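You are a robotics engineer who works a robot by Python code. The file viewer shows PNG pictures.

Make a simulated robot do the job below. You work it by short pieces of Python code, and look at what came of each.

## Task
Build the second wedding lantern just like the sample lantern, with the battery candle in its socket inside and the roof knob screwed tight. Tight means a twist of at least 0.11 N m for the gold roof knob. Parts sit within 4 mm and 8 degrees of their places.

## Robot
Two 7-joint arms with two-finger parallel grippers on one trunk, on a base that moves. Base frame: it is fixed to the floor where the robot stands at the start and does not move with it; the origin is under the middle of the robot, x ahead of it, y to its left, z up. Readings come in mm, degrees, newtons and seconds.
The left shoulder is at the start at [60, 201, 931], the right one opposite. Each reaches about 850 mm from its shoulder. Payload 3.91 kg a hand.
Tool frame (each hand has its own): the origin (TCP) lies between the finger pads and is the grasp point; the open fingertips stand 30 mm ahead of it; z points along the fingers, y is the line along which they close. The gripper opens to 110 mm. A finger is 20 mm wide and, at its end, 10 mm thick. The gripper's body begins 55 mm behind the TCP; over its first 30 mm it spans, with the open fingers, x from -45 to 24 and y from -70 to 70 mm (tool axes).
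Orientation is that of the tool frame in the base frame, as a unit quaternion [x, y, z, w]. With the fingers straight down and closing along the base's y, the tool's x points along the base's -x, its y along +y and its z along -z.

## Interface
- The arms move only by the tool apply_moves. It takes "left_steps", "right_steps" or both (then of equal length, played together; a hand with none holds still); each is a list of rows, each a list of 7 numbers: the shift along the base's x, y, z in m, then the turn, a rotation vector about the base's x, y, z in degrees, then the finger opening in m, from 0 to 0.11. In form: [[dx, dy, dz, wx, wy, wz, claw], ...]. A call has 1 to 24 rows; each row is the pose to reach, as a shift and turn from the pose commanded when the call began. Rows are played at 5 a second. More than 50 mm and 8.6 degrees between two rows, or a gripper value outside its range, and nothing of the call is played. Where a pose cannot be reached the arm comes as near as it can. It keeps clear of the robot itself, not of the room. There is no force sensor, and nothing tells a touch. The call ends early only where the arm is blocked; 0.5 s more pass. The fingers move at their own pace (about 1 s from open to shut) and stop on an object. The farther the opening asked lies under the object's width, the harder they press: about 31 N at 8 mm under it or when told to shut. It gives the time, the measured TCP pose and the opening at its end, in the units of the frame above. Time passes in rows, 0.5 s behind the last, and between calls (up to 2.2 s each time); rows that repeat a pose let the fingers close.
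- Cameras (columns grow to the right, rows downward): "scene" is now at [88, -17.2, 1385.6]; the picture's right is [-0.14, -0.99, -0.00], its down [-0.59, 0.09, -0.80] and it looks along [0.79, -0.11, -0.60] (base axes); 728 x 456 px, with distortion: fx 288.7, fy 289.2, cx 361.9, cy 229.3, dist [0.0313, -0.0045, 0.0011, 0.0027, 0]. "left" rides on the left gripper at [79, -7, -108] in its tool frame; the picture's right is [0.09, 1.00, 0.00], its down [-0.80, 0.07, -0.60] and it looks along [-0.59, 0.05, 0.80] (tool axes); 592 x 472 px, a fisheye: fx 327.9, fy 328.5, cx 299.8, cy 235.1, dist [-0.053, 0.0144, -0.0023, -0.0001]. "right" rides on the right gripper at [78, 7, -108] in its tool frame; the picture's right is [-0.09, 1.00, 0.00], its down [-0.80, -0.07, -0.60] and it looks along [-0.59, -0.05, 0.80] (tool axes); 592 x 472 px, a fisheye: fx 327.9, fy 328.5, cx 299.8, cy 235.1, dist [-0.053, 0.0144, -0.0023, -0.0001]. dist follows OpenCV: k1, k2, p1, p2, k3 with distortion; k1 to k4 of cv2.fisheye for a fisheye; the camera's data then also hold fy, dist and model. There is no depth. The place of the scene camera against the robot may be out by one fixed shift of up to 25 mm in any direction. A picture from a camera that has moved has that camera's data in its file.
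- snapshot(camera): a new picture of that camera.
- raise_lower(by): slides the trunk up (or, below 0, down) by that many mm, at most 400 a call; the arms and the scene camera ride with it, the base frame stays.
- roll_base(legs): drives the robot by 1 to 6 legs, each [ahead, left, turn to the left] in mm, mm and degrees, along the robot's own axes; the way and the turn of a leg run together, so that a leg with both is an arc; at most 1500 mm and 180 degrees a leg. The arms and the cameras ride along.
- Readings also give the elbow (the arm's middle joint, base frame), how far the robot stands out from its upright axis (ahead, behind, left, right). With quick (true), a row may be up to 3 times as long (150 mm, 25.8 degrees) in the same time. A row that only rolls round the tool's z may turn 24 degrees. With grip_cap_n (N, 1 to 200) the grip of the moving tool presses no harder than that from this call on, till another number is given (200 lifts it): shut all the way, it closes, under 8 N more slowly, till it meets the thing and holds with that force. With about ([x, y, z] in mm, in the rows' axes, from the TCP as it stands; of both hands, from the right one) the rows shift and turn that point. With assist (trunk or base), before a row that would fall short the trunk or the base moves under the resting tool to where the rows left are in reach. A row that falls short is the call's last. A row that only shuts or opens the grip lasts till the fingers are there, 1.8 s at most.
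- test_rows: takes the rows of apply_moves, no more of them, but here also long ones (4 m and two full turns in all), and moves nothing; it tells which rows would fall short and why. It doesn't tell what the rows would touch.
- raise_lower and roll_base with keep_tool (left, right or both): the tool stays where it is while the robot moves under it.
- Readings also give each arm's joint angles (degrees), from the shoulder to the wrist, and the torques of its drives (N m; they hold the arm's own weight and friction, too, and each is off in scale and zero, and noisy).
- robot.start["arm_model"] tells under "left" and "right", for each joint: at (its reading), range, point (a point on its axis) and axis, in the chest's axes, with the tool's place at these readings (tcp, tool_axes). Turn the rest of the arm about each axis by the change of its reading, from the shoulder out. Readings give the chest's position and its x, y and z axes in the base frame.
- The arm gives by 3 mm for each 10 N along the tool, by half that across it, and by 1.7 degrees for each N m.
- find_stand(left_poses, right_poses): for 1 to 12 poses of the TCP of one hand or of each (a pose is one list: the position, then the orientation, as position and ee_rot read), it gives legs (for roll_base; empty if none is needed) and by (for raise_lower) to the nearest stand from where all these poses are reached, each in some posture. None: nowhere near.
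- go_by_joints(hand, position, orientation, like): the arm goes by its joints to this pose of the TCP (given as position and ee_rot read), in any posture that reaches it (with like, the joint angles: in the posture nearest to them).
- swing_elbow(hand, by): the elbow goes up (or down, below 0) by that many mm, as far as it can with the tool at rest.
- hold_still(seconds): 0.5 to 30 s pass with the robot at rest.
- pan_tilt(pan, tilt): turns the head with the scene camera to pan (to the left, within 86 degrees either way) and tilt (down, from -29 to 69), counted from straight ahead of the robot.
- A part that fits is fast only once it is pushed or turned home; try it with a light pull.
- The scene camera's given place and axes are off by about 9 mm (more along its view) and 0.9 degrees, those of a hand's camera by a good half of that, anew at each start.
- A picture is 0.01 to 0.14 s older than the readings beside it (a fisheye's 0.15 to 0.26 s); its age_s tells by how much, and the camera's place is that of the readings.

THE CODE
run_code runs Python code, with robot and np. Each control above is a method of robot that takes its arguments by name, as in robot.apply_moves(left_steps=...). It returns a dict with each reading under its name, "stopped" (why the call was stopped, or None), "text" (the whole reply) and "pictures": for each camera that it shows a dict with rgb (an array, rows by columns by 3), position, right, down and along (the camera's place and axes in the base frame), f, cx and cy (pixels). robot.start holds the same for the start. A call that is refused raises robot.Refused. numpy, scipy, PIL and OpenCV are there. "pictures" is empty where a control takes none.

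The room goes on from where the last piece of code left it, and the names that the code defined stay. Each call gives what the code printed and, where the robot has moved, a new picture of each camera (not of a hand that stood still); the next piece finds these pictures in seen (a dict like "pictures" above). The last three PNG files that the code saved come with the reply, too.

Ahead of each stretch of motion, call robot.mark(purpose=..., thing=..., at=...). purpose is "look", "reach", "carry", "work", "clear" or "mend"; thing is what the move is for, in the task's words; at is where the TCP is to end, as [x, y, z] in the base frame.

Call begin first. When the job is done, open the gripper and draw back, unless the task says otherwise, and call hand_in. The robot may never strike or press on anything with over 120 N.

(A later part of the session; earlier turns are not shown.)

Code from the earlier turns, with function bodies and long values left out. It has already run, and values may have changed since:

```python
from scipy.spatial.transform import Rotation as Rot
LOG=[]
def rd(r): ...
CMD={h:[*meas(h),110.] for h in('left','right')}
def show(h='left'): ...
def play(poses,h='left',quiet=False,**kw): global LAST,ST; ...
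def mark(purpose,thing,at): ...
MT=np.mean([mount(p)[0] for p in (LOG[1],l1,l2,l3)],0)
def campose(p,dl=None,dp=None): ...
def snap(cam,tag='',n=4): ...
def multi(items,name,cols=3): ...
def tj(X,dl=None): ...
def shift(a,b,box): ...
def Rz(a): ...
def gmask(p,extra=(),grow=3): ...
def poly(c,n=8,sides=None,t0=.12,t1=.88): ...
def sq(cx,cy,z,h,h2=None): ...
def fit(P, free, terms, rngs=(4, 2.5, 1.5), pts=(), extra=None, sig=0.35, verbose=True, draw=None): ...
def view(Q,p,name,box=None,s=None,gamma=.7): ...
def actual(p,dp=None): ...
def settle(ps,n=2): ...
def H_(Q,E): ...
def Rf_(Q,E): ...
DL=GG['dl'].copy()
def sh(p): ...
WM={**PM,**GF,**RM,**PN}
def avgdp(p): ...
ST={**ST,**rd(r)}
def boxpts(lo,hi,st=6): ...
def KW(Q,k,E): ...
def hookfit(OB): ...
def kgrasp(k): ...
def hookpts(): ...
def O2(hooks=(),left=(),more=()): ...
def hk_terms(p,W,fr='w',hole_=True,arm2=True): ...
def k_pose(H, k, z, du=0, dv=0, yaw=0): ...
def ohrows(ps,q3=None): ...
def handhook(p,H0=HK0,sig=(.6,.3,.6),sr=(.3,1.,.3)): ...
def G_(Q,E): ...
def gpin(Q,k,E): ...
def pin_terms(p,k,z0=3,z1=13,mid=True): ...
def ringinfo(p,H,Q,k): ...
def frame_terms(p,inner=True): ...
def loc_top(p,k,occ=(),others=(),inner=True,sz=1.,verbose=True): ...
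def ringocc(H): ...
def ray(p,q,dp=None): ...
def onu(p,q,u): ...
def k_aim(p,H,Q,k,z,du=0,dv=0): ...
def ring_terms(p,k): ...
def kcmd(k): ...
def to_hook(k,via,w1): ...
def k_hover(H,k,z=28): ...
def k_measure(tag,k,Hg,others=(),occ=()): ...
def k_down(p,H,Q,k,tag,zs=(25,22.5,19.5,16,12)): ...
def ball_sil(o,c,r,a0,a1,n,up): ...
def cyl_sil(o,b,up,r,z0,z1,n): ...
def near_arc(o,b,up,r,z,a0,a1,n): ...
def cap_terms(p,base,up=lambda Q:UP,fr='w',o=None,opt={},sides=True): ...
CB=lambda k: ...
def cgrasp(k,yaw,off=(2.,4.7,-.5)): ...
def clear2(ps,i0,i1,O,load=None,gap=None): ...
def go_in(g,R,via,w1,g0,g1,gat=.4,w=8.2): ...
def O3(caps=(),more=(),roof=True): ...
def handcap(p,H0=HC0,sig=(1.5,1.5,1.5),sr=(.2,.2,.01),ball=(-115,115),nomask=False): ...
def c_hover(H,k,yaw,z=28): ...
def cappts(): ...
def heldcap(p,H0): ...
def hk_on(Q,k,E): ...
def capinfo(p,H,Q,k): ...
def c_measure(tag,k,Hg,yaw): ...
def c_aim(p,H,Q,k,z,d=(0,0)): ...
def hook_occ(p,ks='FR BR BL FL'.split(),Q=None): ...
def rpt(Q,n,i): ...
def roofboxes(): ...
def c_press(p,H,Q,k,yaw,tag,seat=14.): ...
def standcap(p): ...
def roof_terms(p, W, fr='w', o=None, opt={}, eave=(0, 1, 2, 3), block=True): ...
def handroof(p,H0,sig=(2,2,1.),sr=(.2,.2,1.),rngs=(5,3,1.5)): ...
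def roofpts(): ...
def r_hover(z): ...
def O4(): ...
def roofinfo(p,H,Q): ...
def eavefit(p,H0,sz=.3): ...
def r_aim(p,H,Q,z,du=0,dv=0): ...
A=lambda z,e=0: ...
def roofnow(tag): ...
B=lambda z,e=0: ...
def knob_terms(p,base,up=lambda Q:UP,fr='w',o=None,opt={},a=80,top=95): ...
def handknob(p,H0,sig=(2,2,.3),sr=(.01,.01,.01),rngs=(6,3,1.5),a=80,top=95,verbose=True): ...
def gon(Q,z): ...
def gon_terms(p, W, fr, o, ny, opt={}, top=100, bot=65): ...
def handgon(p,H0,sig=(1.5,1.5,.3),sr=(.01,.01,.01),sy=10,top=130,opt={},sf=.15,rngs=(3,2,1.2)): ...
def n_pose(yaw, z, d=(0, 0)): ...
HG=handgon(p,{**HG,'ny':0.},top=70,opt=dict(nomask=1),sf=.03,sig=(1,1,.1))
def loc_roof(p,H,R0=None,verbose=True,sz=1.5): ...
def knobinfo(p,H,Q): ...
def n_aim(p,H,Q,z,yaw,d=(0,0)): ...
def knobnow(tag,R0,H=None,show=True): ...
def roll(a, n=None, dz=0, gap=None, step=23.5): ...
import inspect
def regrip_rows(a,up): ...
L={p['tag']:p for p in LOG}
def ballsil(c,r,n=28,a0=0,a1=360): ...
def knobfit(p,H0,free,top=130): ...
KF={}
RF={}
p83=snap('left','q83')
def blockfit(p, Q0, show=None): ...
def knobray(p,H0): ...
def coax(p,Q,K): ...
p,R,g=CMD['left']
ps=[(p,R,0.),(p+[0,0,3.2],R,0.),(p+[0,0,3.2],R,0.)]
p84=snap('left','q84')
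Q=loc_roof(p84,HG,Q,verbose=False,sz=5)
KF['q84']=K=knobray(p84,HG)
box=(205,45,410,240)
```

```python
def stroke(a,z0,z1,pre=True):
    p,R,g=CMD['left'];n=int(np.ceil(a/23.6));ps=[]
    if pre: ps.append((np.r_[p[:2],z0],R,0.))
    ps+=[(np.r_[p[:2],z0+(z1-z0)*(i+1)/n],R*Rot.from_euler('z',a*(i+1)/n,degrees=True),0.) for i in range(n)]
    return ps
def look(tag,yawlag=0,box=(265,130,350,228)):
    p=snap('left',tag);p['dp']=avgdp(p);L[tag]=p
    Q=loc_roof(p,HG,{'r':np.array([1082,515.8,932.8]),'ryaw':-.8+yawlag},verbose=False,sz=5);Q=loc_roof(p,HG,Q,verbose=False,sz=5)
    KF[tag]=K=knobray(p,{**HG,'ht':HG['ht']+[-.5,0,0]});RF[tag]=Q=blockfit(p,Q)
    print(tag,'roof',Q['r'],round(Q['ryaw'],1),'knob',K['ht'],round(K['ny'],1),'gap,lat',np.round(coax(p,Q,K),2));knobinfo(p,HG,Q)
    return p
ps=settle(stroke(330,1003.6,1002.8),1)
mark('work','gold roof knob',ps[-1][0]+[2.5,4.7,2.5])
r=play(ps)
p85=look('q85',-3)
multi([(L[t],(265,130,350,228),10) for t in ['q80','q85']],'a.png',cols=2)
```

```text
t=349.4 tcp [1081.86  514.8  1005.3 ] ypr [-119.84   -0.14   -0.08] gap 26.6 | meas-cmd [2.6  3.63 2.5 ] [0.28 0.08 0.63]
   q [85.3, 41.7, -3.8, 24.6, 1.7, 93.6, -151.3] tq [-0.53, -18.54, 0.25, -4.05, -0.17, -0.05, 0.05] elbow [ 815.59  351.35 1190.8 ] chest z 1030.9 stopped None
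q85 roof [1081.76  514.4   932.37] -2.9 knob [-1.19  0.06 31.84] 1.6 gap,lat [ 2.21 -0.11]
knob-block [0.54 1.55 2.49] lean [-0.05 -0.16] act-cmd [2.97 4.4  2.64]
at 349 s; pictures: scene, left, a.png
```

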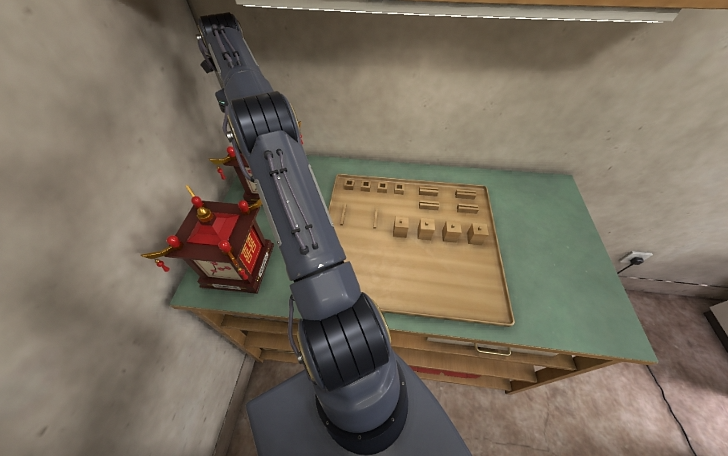

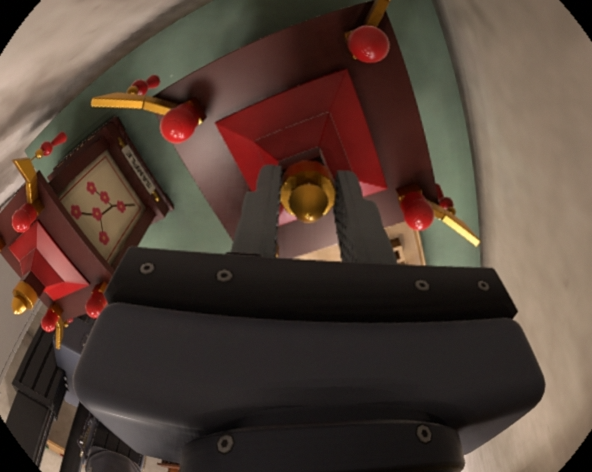

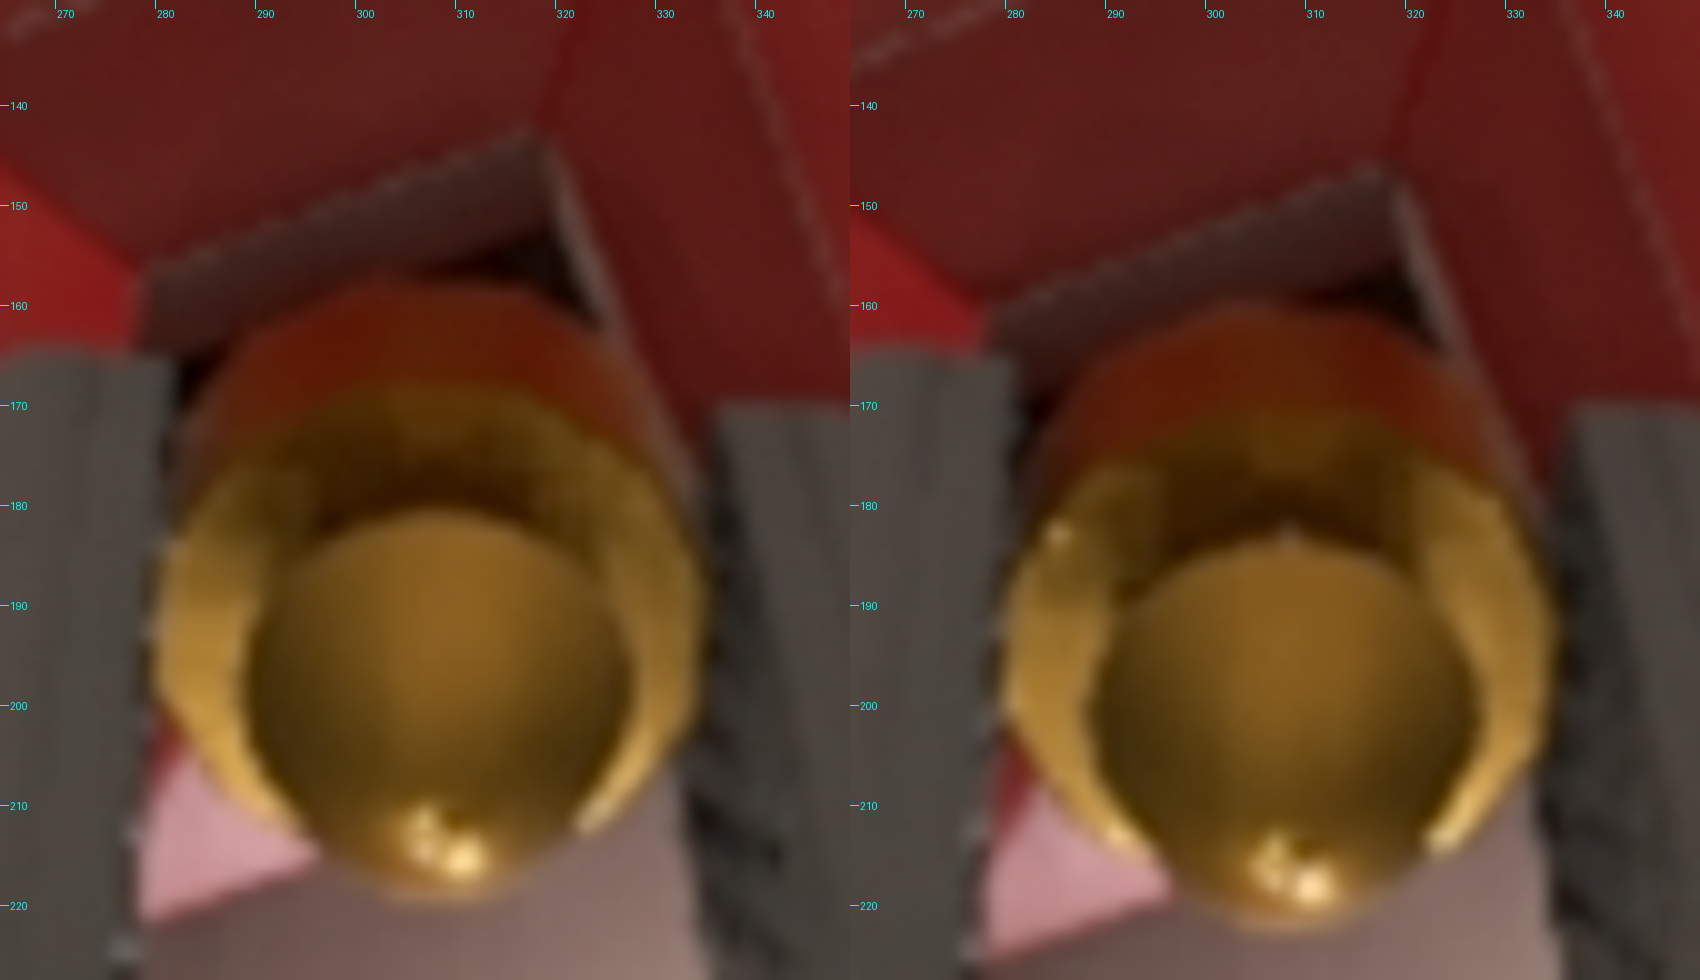

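```python
def tq7(): return ST['left_joint torques'][-1]-.037
def feel(parts,z0,z1,pre=()):
    tot=sum(parts);done=0;g0=None;pre=list(pre)
    for a in parts:
        p,R,g=(pre[-1] if pre else CMD['left']);n=int(np.ceil(a/23.6))
        ps=pre+[(np.r_[p[:2],z0+(z1-z0)*(done+a*(i+1)/n)/tot],R*Rot.from_euler('z',a*(i+1)/n,degrees=True),0.) for i in range(n)];pre=[]
        play(ps,quiet=True,**KW);done+=a
        p_=snap('left','f%d'%len(LOG));p_['dp']=avgdp(p_);L[p_['tag']]=p_;K=knobray(p_,{**HG,'ht':HG['ht']+[-.8,0,0]})
        Q=loc_roof(p_,HG,{'r':np.array([1082,515.5,932.8]),'ryaw':-4.},verbose=False,sz=5);Q=loc_roof(p_,HG,Q,verbose=False,sz=5)
        g=ST['left_finger_gap'];g0=g0 or g
        print(p_['tag'],done,'tq',round(tq7(),2),'grip',g,'ny',round(K['ny'],1),'ryaw',round(Q['ryaw'],1),'gap',round(coax(p_,Q,K)[0],2),'t2',ST['left_joint torques'][1],'q7',ST['left_joint angles'][-1])
        if tq7()<-.10 or abs(g-g0)>.45 or abs(K['ny']-1)>6 or Q['ryaw']<-13: print('seat?');return True
    return False
ps=regrip_rows(330,2.0)
mark('reach','gold roof knob',ps[-1][0]+[2.5,4.7,0])
p,R,g=ps[-1]
r=play(settle(ps,1),quiet=True)
mark('work','gold roof knob',p+[2.5,4.7,-1])
KW=dict(grip_cap_n=7)
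hit=feel([94,47,47,47,47,47],1002.9,1002.0,pre=[(p,R,0.)])
show('left')
multi([(LOG[-2],(265,130,350,228),10),(LOG[-1],(265,130,350,228),10)],'a.png',cols=2)
```

```text
Traceback (most recent call last):
  File "code249", line 20, in <module>
    hit=feel([94,47,47,47,47,47],1002.9,1002.0,pre=[(p,R,0.)])
  File "code249", line 7, in feel
    play(ps,quiet=True,**KW);done+=a
    ~~~~^^^^^^^^^^^^^^^^^^^^
  File "code13", line 41, in play
    r=robot.apply_moves(**{h+'_steps':torows(ch,h)},**kw);ST={**ST,**rd(r)};LAST=r
Refused: row 2 steps farther than a row can; nothing moved
at 353 s; pictures: scene, left
```

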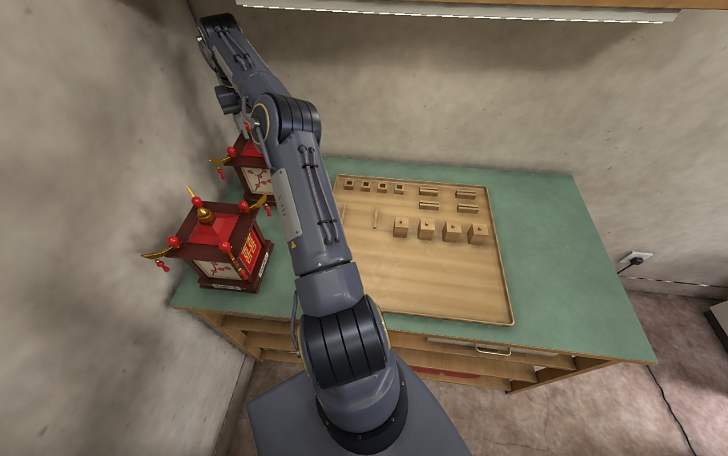

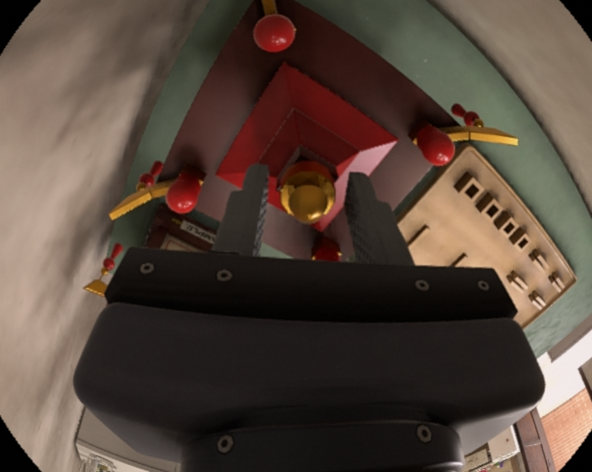

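```python
p86=look('q86',3)
p,R,g=CMD['left']
hit=feel([94,47,47,47,47,47],1002.9,1002.0,pre=[(p,R,0.),(np.r_[p[:2],1002.9],R,0.)])
show('left')
multi([(LOG[-2],(265,130,350,228),10),(LOG[-1],(265,130,350,228),10)],'a.png',cols=2)
```

```text
q86 roof [1081.64  515.07  932.35] 1.7 knob [-1.24  0.32 31.84] 5.1 gap,lat [1.97 0.47]
knob-block [1.52 0.85 2.26] lean [-0.   0.1] act-cmd [3.71 4.57 0.4 ]
f140 94 tq -0.1 grip 26.8 ny 2.1 ryaw -4.8 gap 0.39 t2 -17.44 q7 79.8
f141 141 tq -0.06 grip 26.8 ny 2.7 ryaw -11.0 gap -0.12 t2 -17.65 q7 33.9
f142 188 tq -0.04 grip 26.7 ny 1.0 ryaw -7.5 gap -0.07 t2 -17.44 q7 -12.2
f143 235 tq -0.03 grip 26.7 ny -0.8 ryaw -4.9 gap -0.28 t2 -17.64 q7 -58.4
f144 282 tq -0.06 grip 26.7 ny 3.2 ryaw -7.4 gap 0.57 t2 -17.72 q7 -104.5
f145 329 tq -0.06 grip 26.7 ny 0.8 ryaw -6.9 gap 0.52 t2 -17.87 q7 -150.3
t=360.4 tcp [1082.63  515.28 1003.9 ] ypr [-119.22   -0.22    0.07] gap 26.7 | meas-cmd [3.37 4.11 1.9 ] [ 0.27 -0.08  0.25]
   q [85.9, 41.7, -2.0, 24.9, 0.4, 93.1, -150.3] tq [-0.07, -17.87, 0.68, -4.02, -0.04, 0.06, -0.02] elbow [ 812.94  353.19 1190.  ] chest z 1030.7 stopped None
at 360 s; pictures: scene, left, a.png
```

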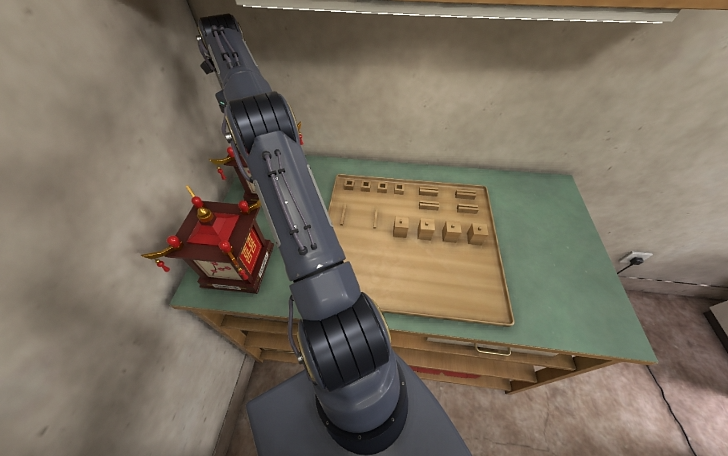

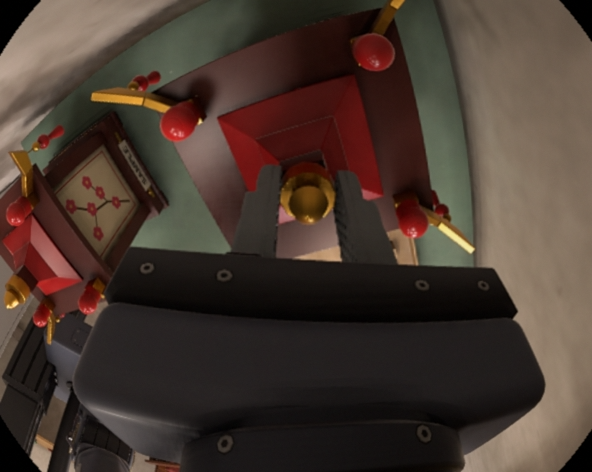

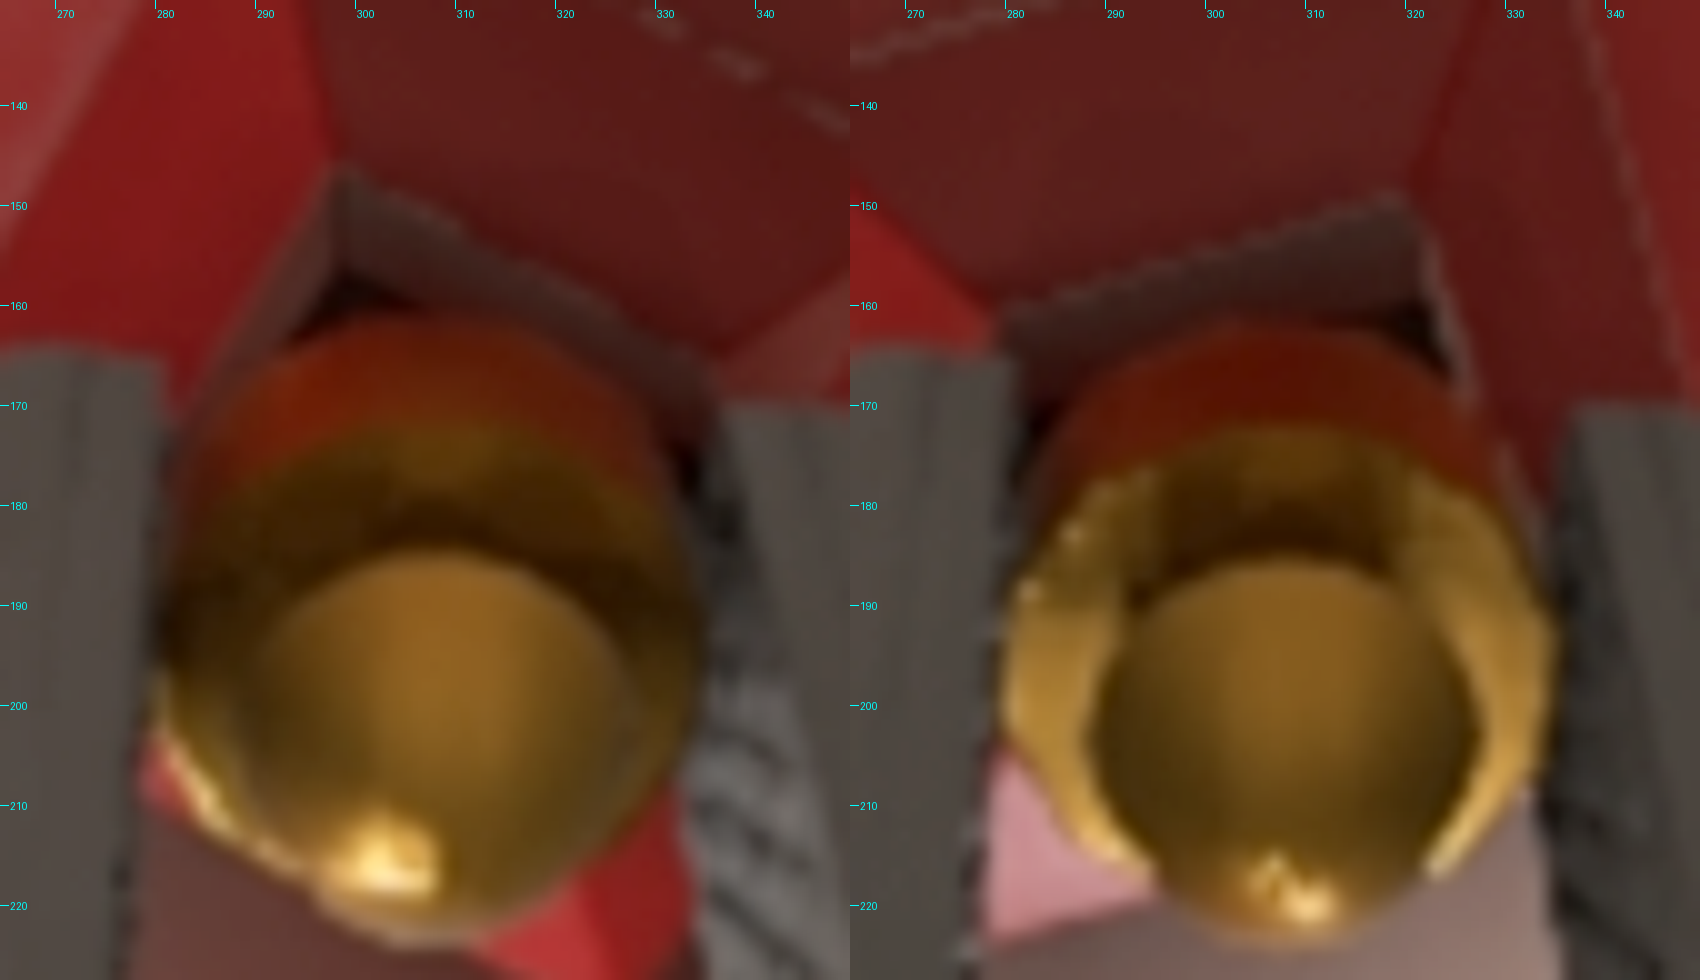

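```python
ps=regrip_rows(270,2.5)
mark('reach','gold roof knob',ps[-1][0]+[2.5,4.7,0])
p,R,g=ps[-1]
r=play(settle(ps,1),quiet=True)
p87=look('q87',3)
mark('work','gold roof knob',p+[2.5,4.7,-.5])
hit=feel([47,47,47,47,47,47],1002.3,1001.7,pre=[(p,R,0.),(np.r_[p[:2],1002.3],R,0.)])
show('left')
multi([(LOG[-2],(265,130,350,228),10),(LOG[-1],(265,130,350,228),10)],'a.png',cols=2)
```

```text
q87 roof [1082.45  516.77  933.53] -2.1 knob [-0.03 -1.45 31.84] 2.2 gap,lat [-0.03  0.21]
knob-block [ 0.2  -1.76  1.17] lean [-0.54  0.05] act-cmd [2.79 3.91 0.78]
f147 47 tq 0.0 grip 26.7 ny -0.5 ryaw -4.9 gap -0.58 t2 -17.79 q7 68.3
f148 94 tq -0.03 grip 26.7 ny -5.5 ryaw -5.1 gap -0.53 t2 -18.58 q7 22.4
seat?
t=367.5 tcp [1080.94  515.8  1004.8 ] ypr [57.08 -0.06 -0.22] gap 26.7 | meas-cmd [1.68 4.63 2.7 ] [-0.06 -0.06  0.55]
   q [81.1, 42.4, -21.4, 24.8, 16.2, 93.9, 22.4] tq [-0.21, -18.58, 0.05, -4.01, -0.1, 0.04, 0.01] elbow [ 824.84  338.7  1192.7 ] chest z 1030.7 stopped None
at 367 s; pictures: scene, left, a.png
```

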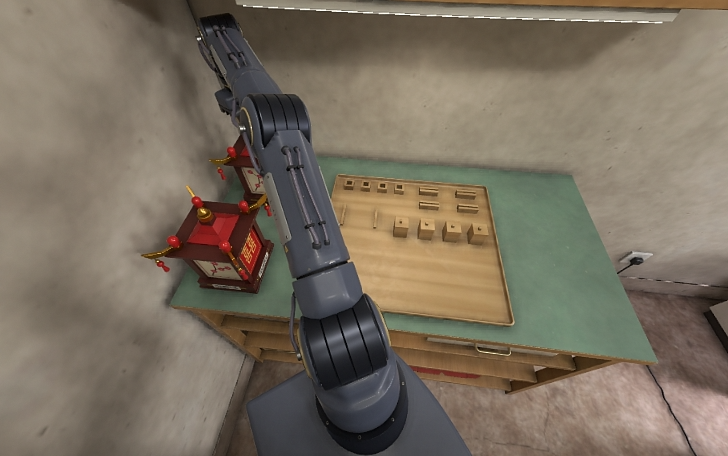

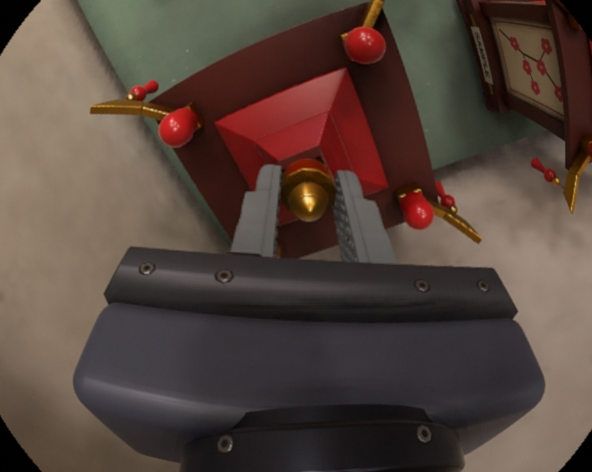

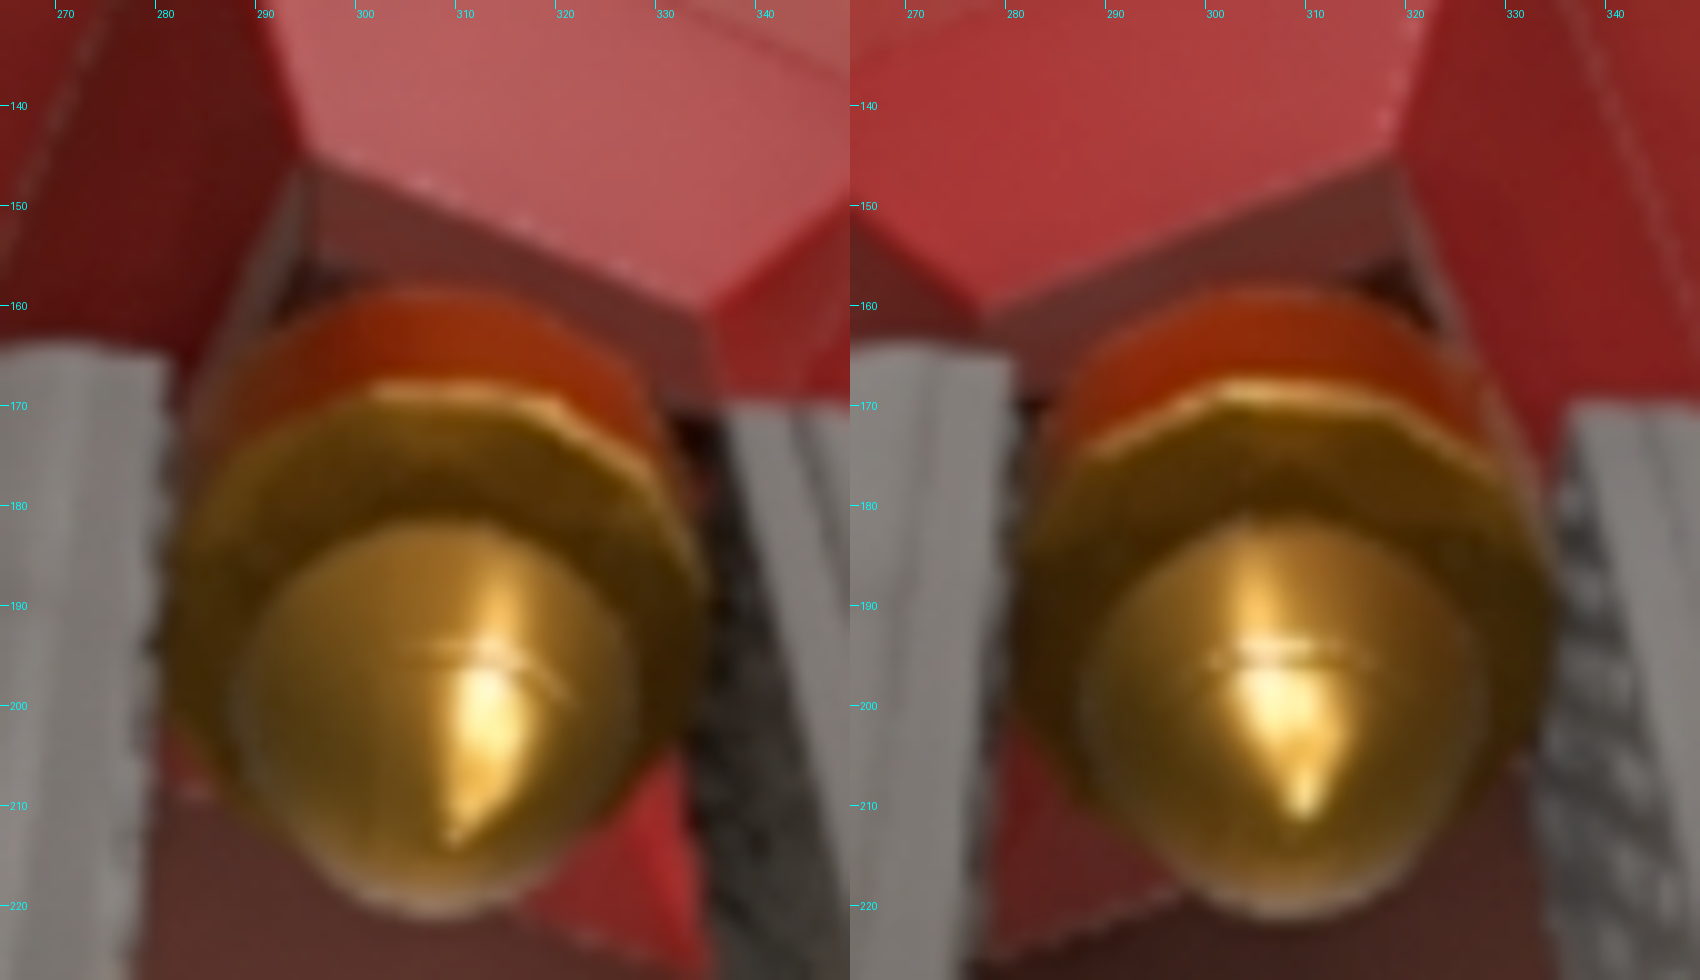

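```python
src=inspect.getsource(feel).replace("abs(K['ny']-1)>6","abs(K['ny'])>9");exec(src)
hit=feel([47,47,47,47],1002.1,1001.7)
show('left')
multi([(LOG[-2],(265,130,350,228),10),(LOG[-1],(265,130,350,228),10)],'a.png',cols=2)
```

```text
f149 47 tq -0.18 grip 27.7 ny 4.6 ryaw -9.0 gap -0.62 t2 -18.7 q7 -23.6
seat?
t=368.3 tcp [1080.59  516.08 1004.4 ] ypr [10.21  0.14 -0.21] gap 27.7 | meas-cmd [1.33 4.91 2.4 ] [-0.07 -0.09  0.68]
   q [82.4, 42.0, -16.2, 25.0, 12.0, 93.5, -23.6] tq [-0.44, -18.7, -0.35, -4.75, -0.07, 0.18, -0.14] elbow [ 818.9  341.4 1191.5] chest z 1030.7 stopped None
at 368 s; pictures: scene, left, a.png
```

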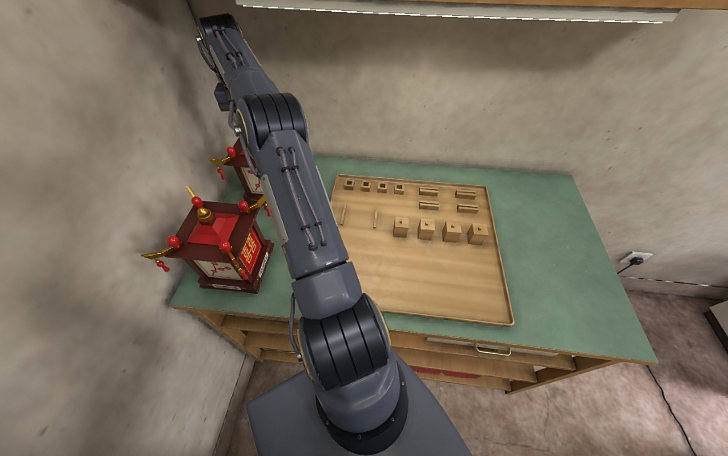

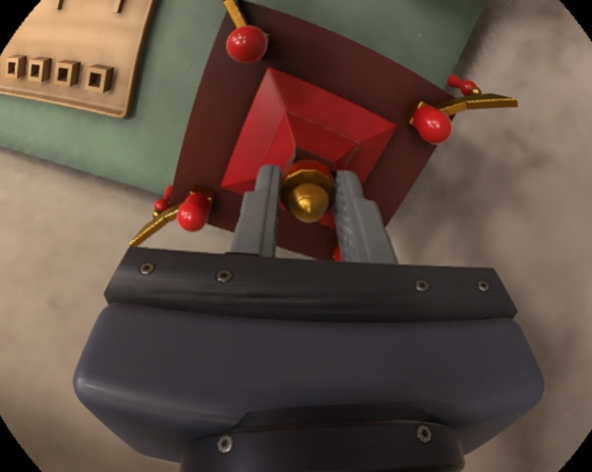

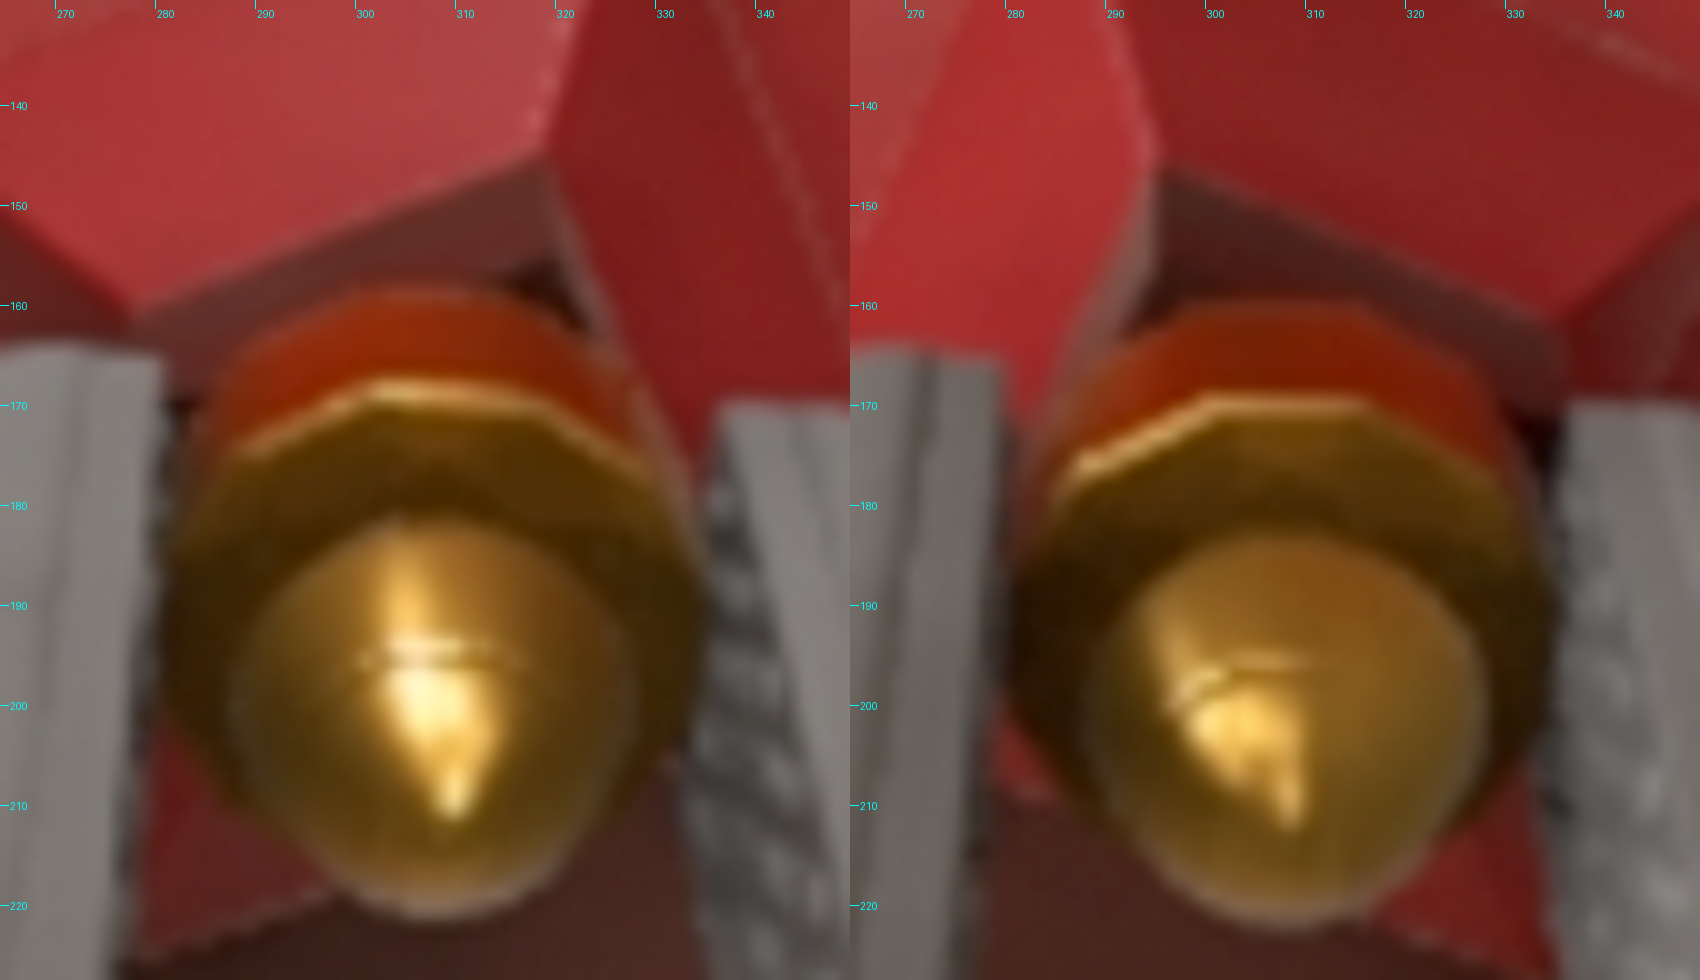

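```python
def avgtq(n=3):
    global ST
    v=[tq7()]
    for i in range(n):
        r=robot.hold_still(seconds=.5);ST={**ST,**rd(r)};v.append(tq7())
    print('twist',np.round(v,2),round(np.mean(v),3),'grip',ST['left_finger_gap'],'q7',ST['left_joint angles'][-1]);return np.mean(v)
ps=settle(roll(7,n=2,dz=-1.0),1)
mark('work','gold roof knob',ps[-1][0]+[2.5,4.7,3])
r=play(ps,grip_cap_n=12)
avgtq(2)
p88=look('q88',0)
multi([(L['f149'],(265,130,350,228),10),(p88,(265,130,350,228),10)],'a.png',cols=2)
```

```text
t=369.0 tcp [1081.12  515.89 1004.8 ] ypr [3.6  0.11 0.02] gap 27.7 | meas-cmd [1.86 4.72 3.8 ] [ 0.14 -0.02  1.07]
   q [82.4, 42.2, -15.6, 24.6, 11.3, 93.6, -30.1] tq [-0.61, -17.54, 0.07, -3.8, -0.12, 0.13, -0.15] elbow [ 820.04  342.95 1188.8 ] chest z 1030.7 stopped None
twist [-0.19 -0.24 -0.17] -0.197 grip 27.1 q7 -30.1
q88 roof [1083.93  515.73  933.57] -4.1 knob [-1.19  0.05 31.84] 7.4 gap,lat [-0.79  0.12]
knob-block [-2.12 -0.26  0.4 ] lean [-0.07 -0.09] act-cmd [2.78 4.37 3.56]
at 370 s; pictures: scene, left, a.png
```

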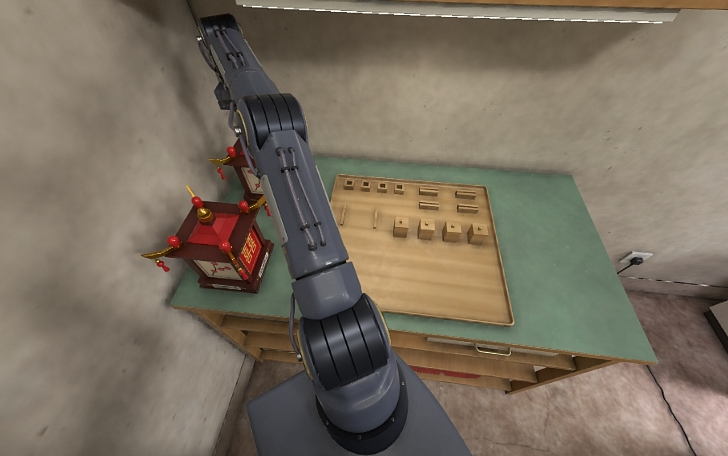

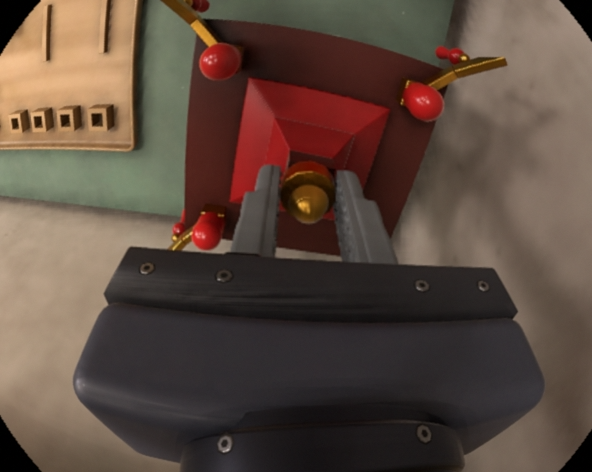

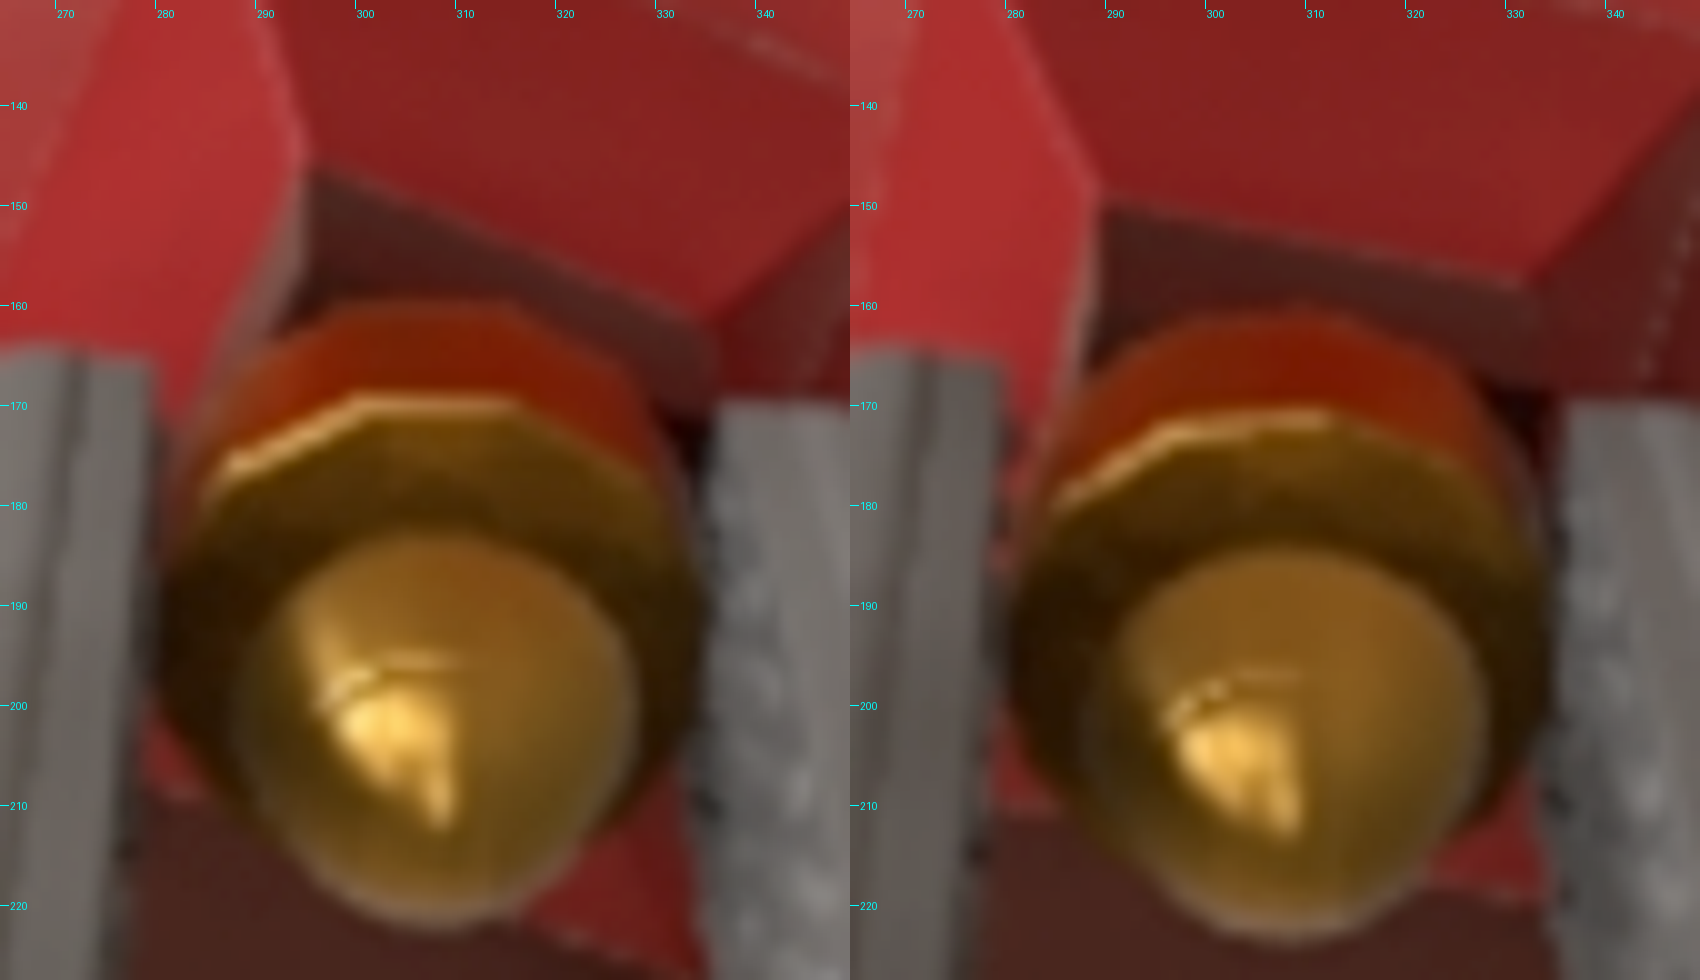

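```python
def framefit(p,yaw0=-.8,show=None):
    p['occ']=[];p['msk']=gmask(p,grow=2)
    T=frame_terms(p,False)
    Q=fit({**WM,'g':np.array([1083,516,930.]),'gyaw':yaw0},{'g':[2,2,1.5],'gyaw':2},T,rngs=(6,4,2.5,1.5),verbose=False)
    print(p['tag'],'frame',Q['g'],round(Q['gyaw'],2))
    if show:view(Q,p,show)
    return Q
F88=framefit(p88,-3,'a.png');F84=framefit(L['q84']);F=framefit(L['onStud'])
s88=snap('scene','s88')
sc=[p for p in LOG if p['cam']=='scene'];print([(p['tag'],p['rd']['time_s']) for p in sc[-6:]])
multi([(sc[-2],(195,125,295,225),9),(s88,(195,125,295,225),9)],'b.png',cols=2)
```

```text
q88 frame [1083.71  515.9   929.42] -2.64
q84 frame [1082.09  515.89  931.78] -1.13
onStud frame [1082.24  516.61  928.85] -0.78
[('toCandle1', 11.2), ('candleGrip', 15.9), ('post4', 83.2), ('pushed', 121.9), ('backoff', 123.2), ('s88', 370.0)]
at 370 s; pictures: a.png, b.png
```

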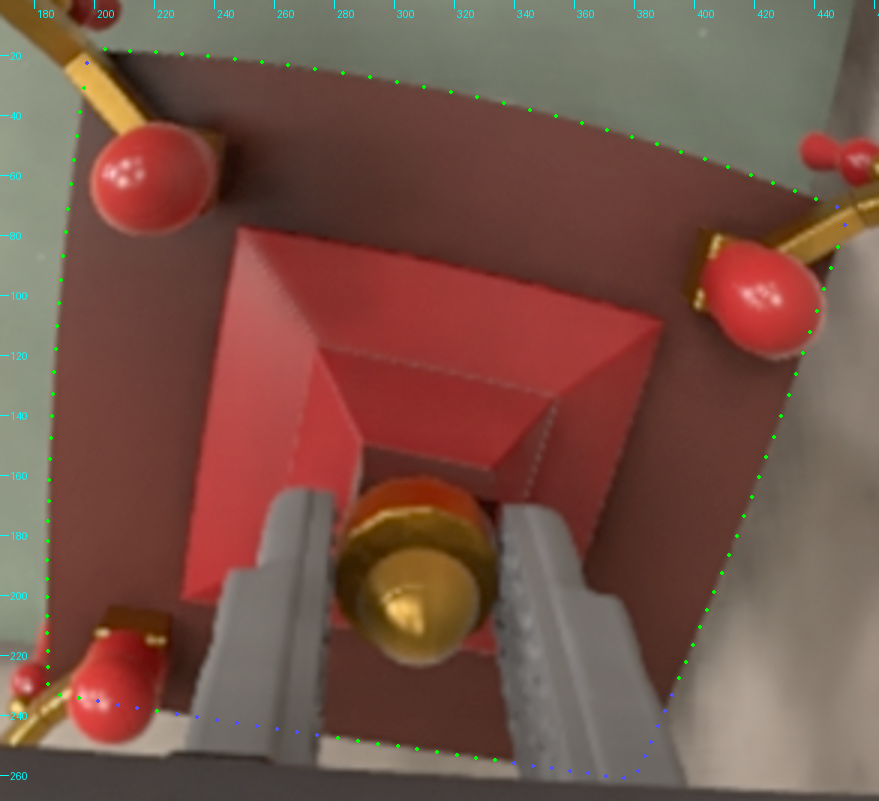

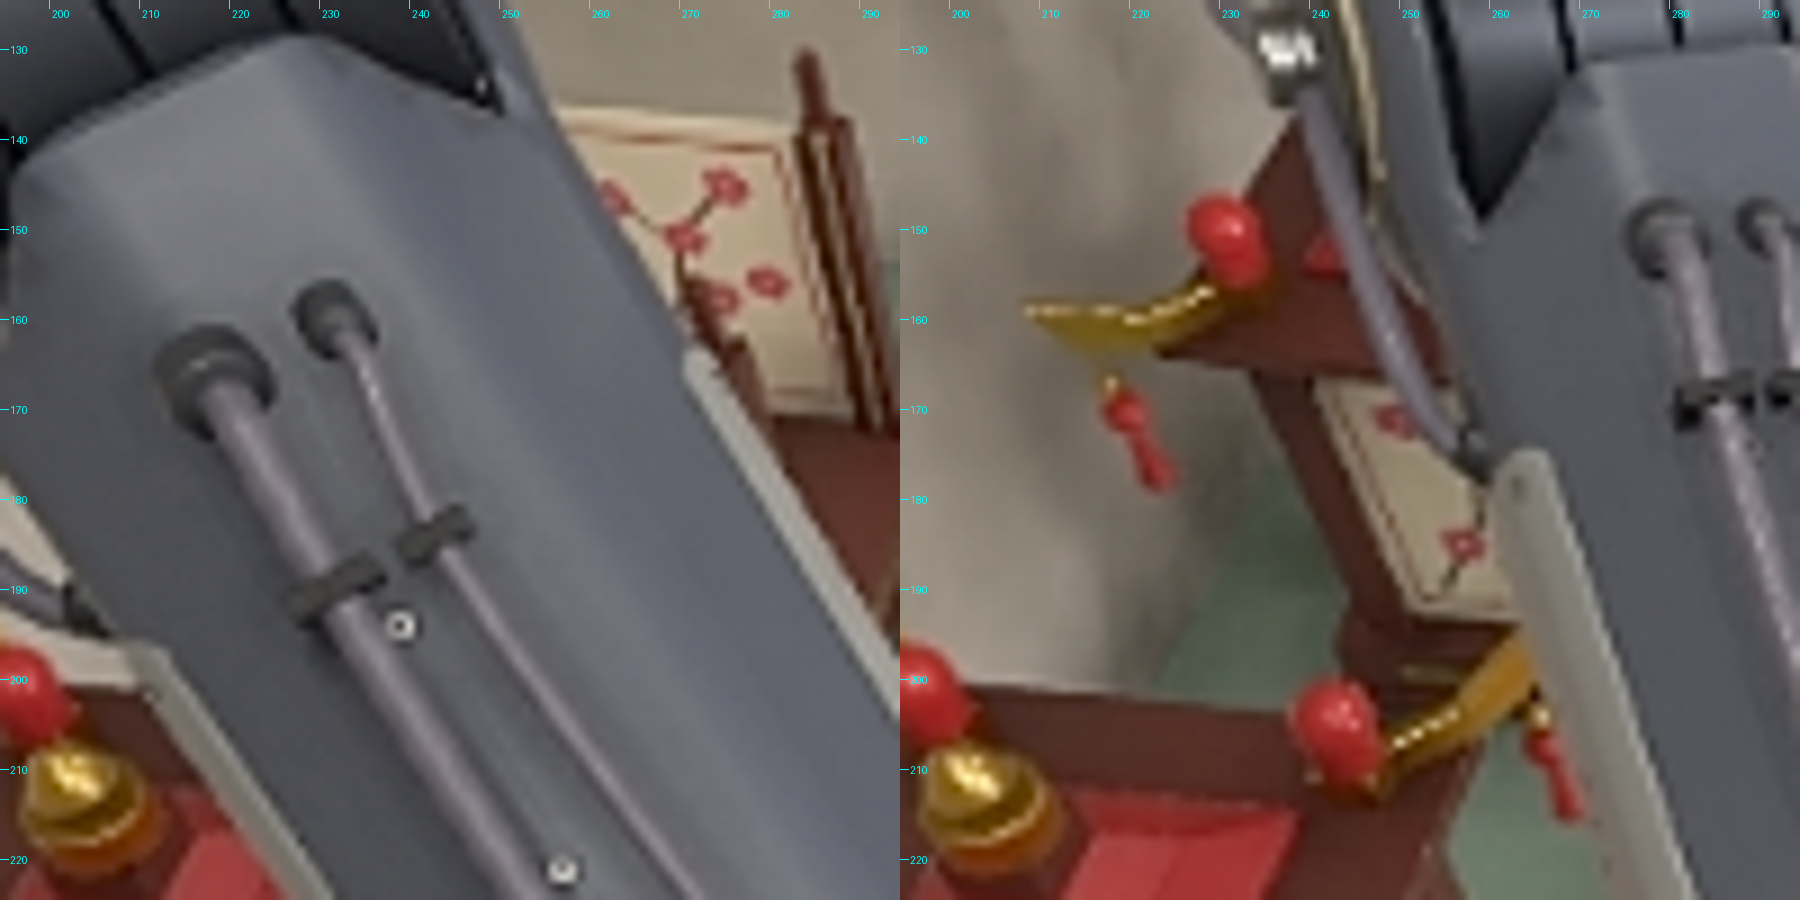

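```python
ps=settle(roll(0,n=1)+roll(5,n=2),1)
r=play(ps,grip_cap_n=18)
avgtq(2)
p89=look('q89',-3);F89=framefit(p89,-3)
multi([(p88,(265,130,350,228),10),(p89,(265,130,350,228),10)],'a.png',cols=2)
```

```text
t=371.1 tcp [1081.04  516.29 1004.3 ] ypr [-1.68  0.17 -0.2 ] gap 27.0 | meas-cmd [1.78 5.12 3.3 ] [-0.09 -0.07  0.79]
   q [82.8, 42.3, -14.9, 24.4, 11.0, 93.7, -35.2] tq [-0.61, -18.04, -0.07, -3.95, 0.02, 0.17, -0.12] elbow [ 819.65  345.86 1190.9 ] chest z 1030.7 stopped None
twist [-0.16 -0.16 -0.15] -0.154 grip 27.0 q7 -35.2
q89 roof [1083.71  516.21  933.29] -4.2 knob [-1.51  0.07 31.84] 2.1 gap,lat [-0.92  0.  ]
knob-block [-2.29 -0.2  -0.01] lean [-0.12  0.22] act-cmd [2.38 5.06 2.86]
q89 frame [1083.48  516.27  929.11] -2.76
at 372 s; pictures: scene, left, a.png
```

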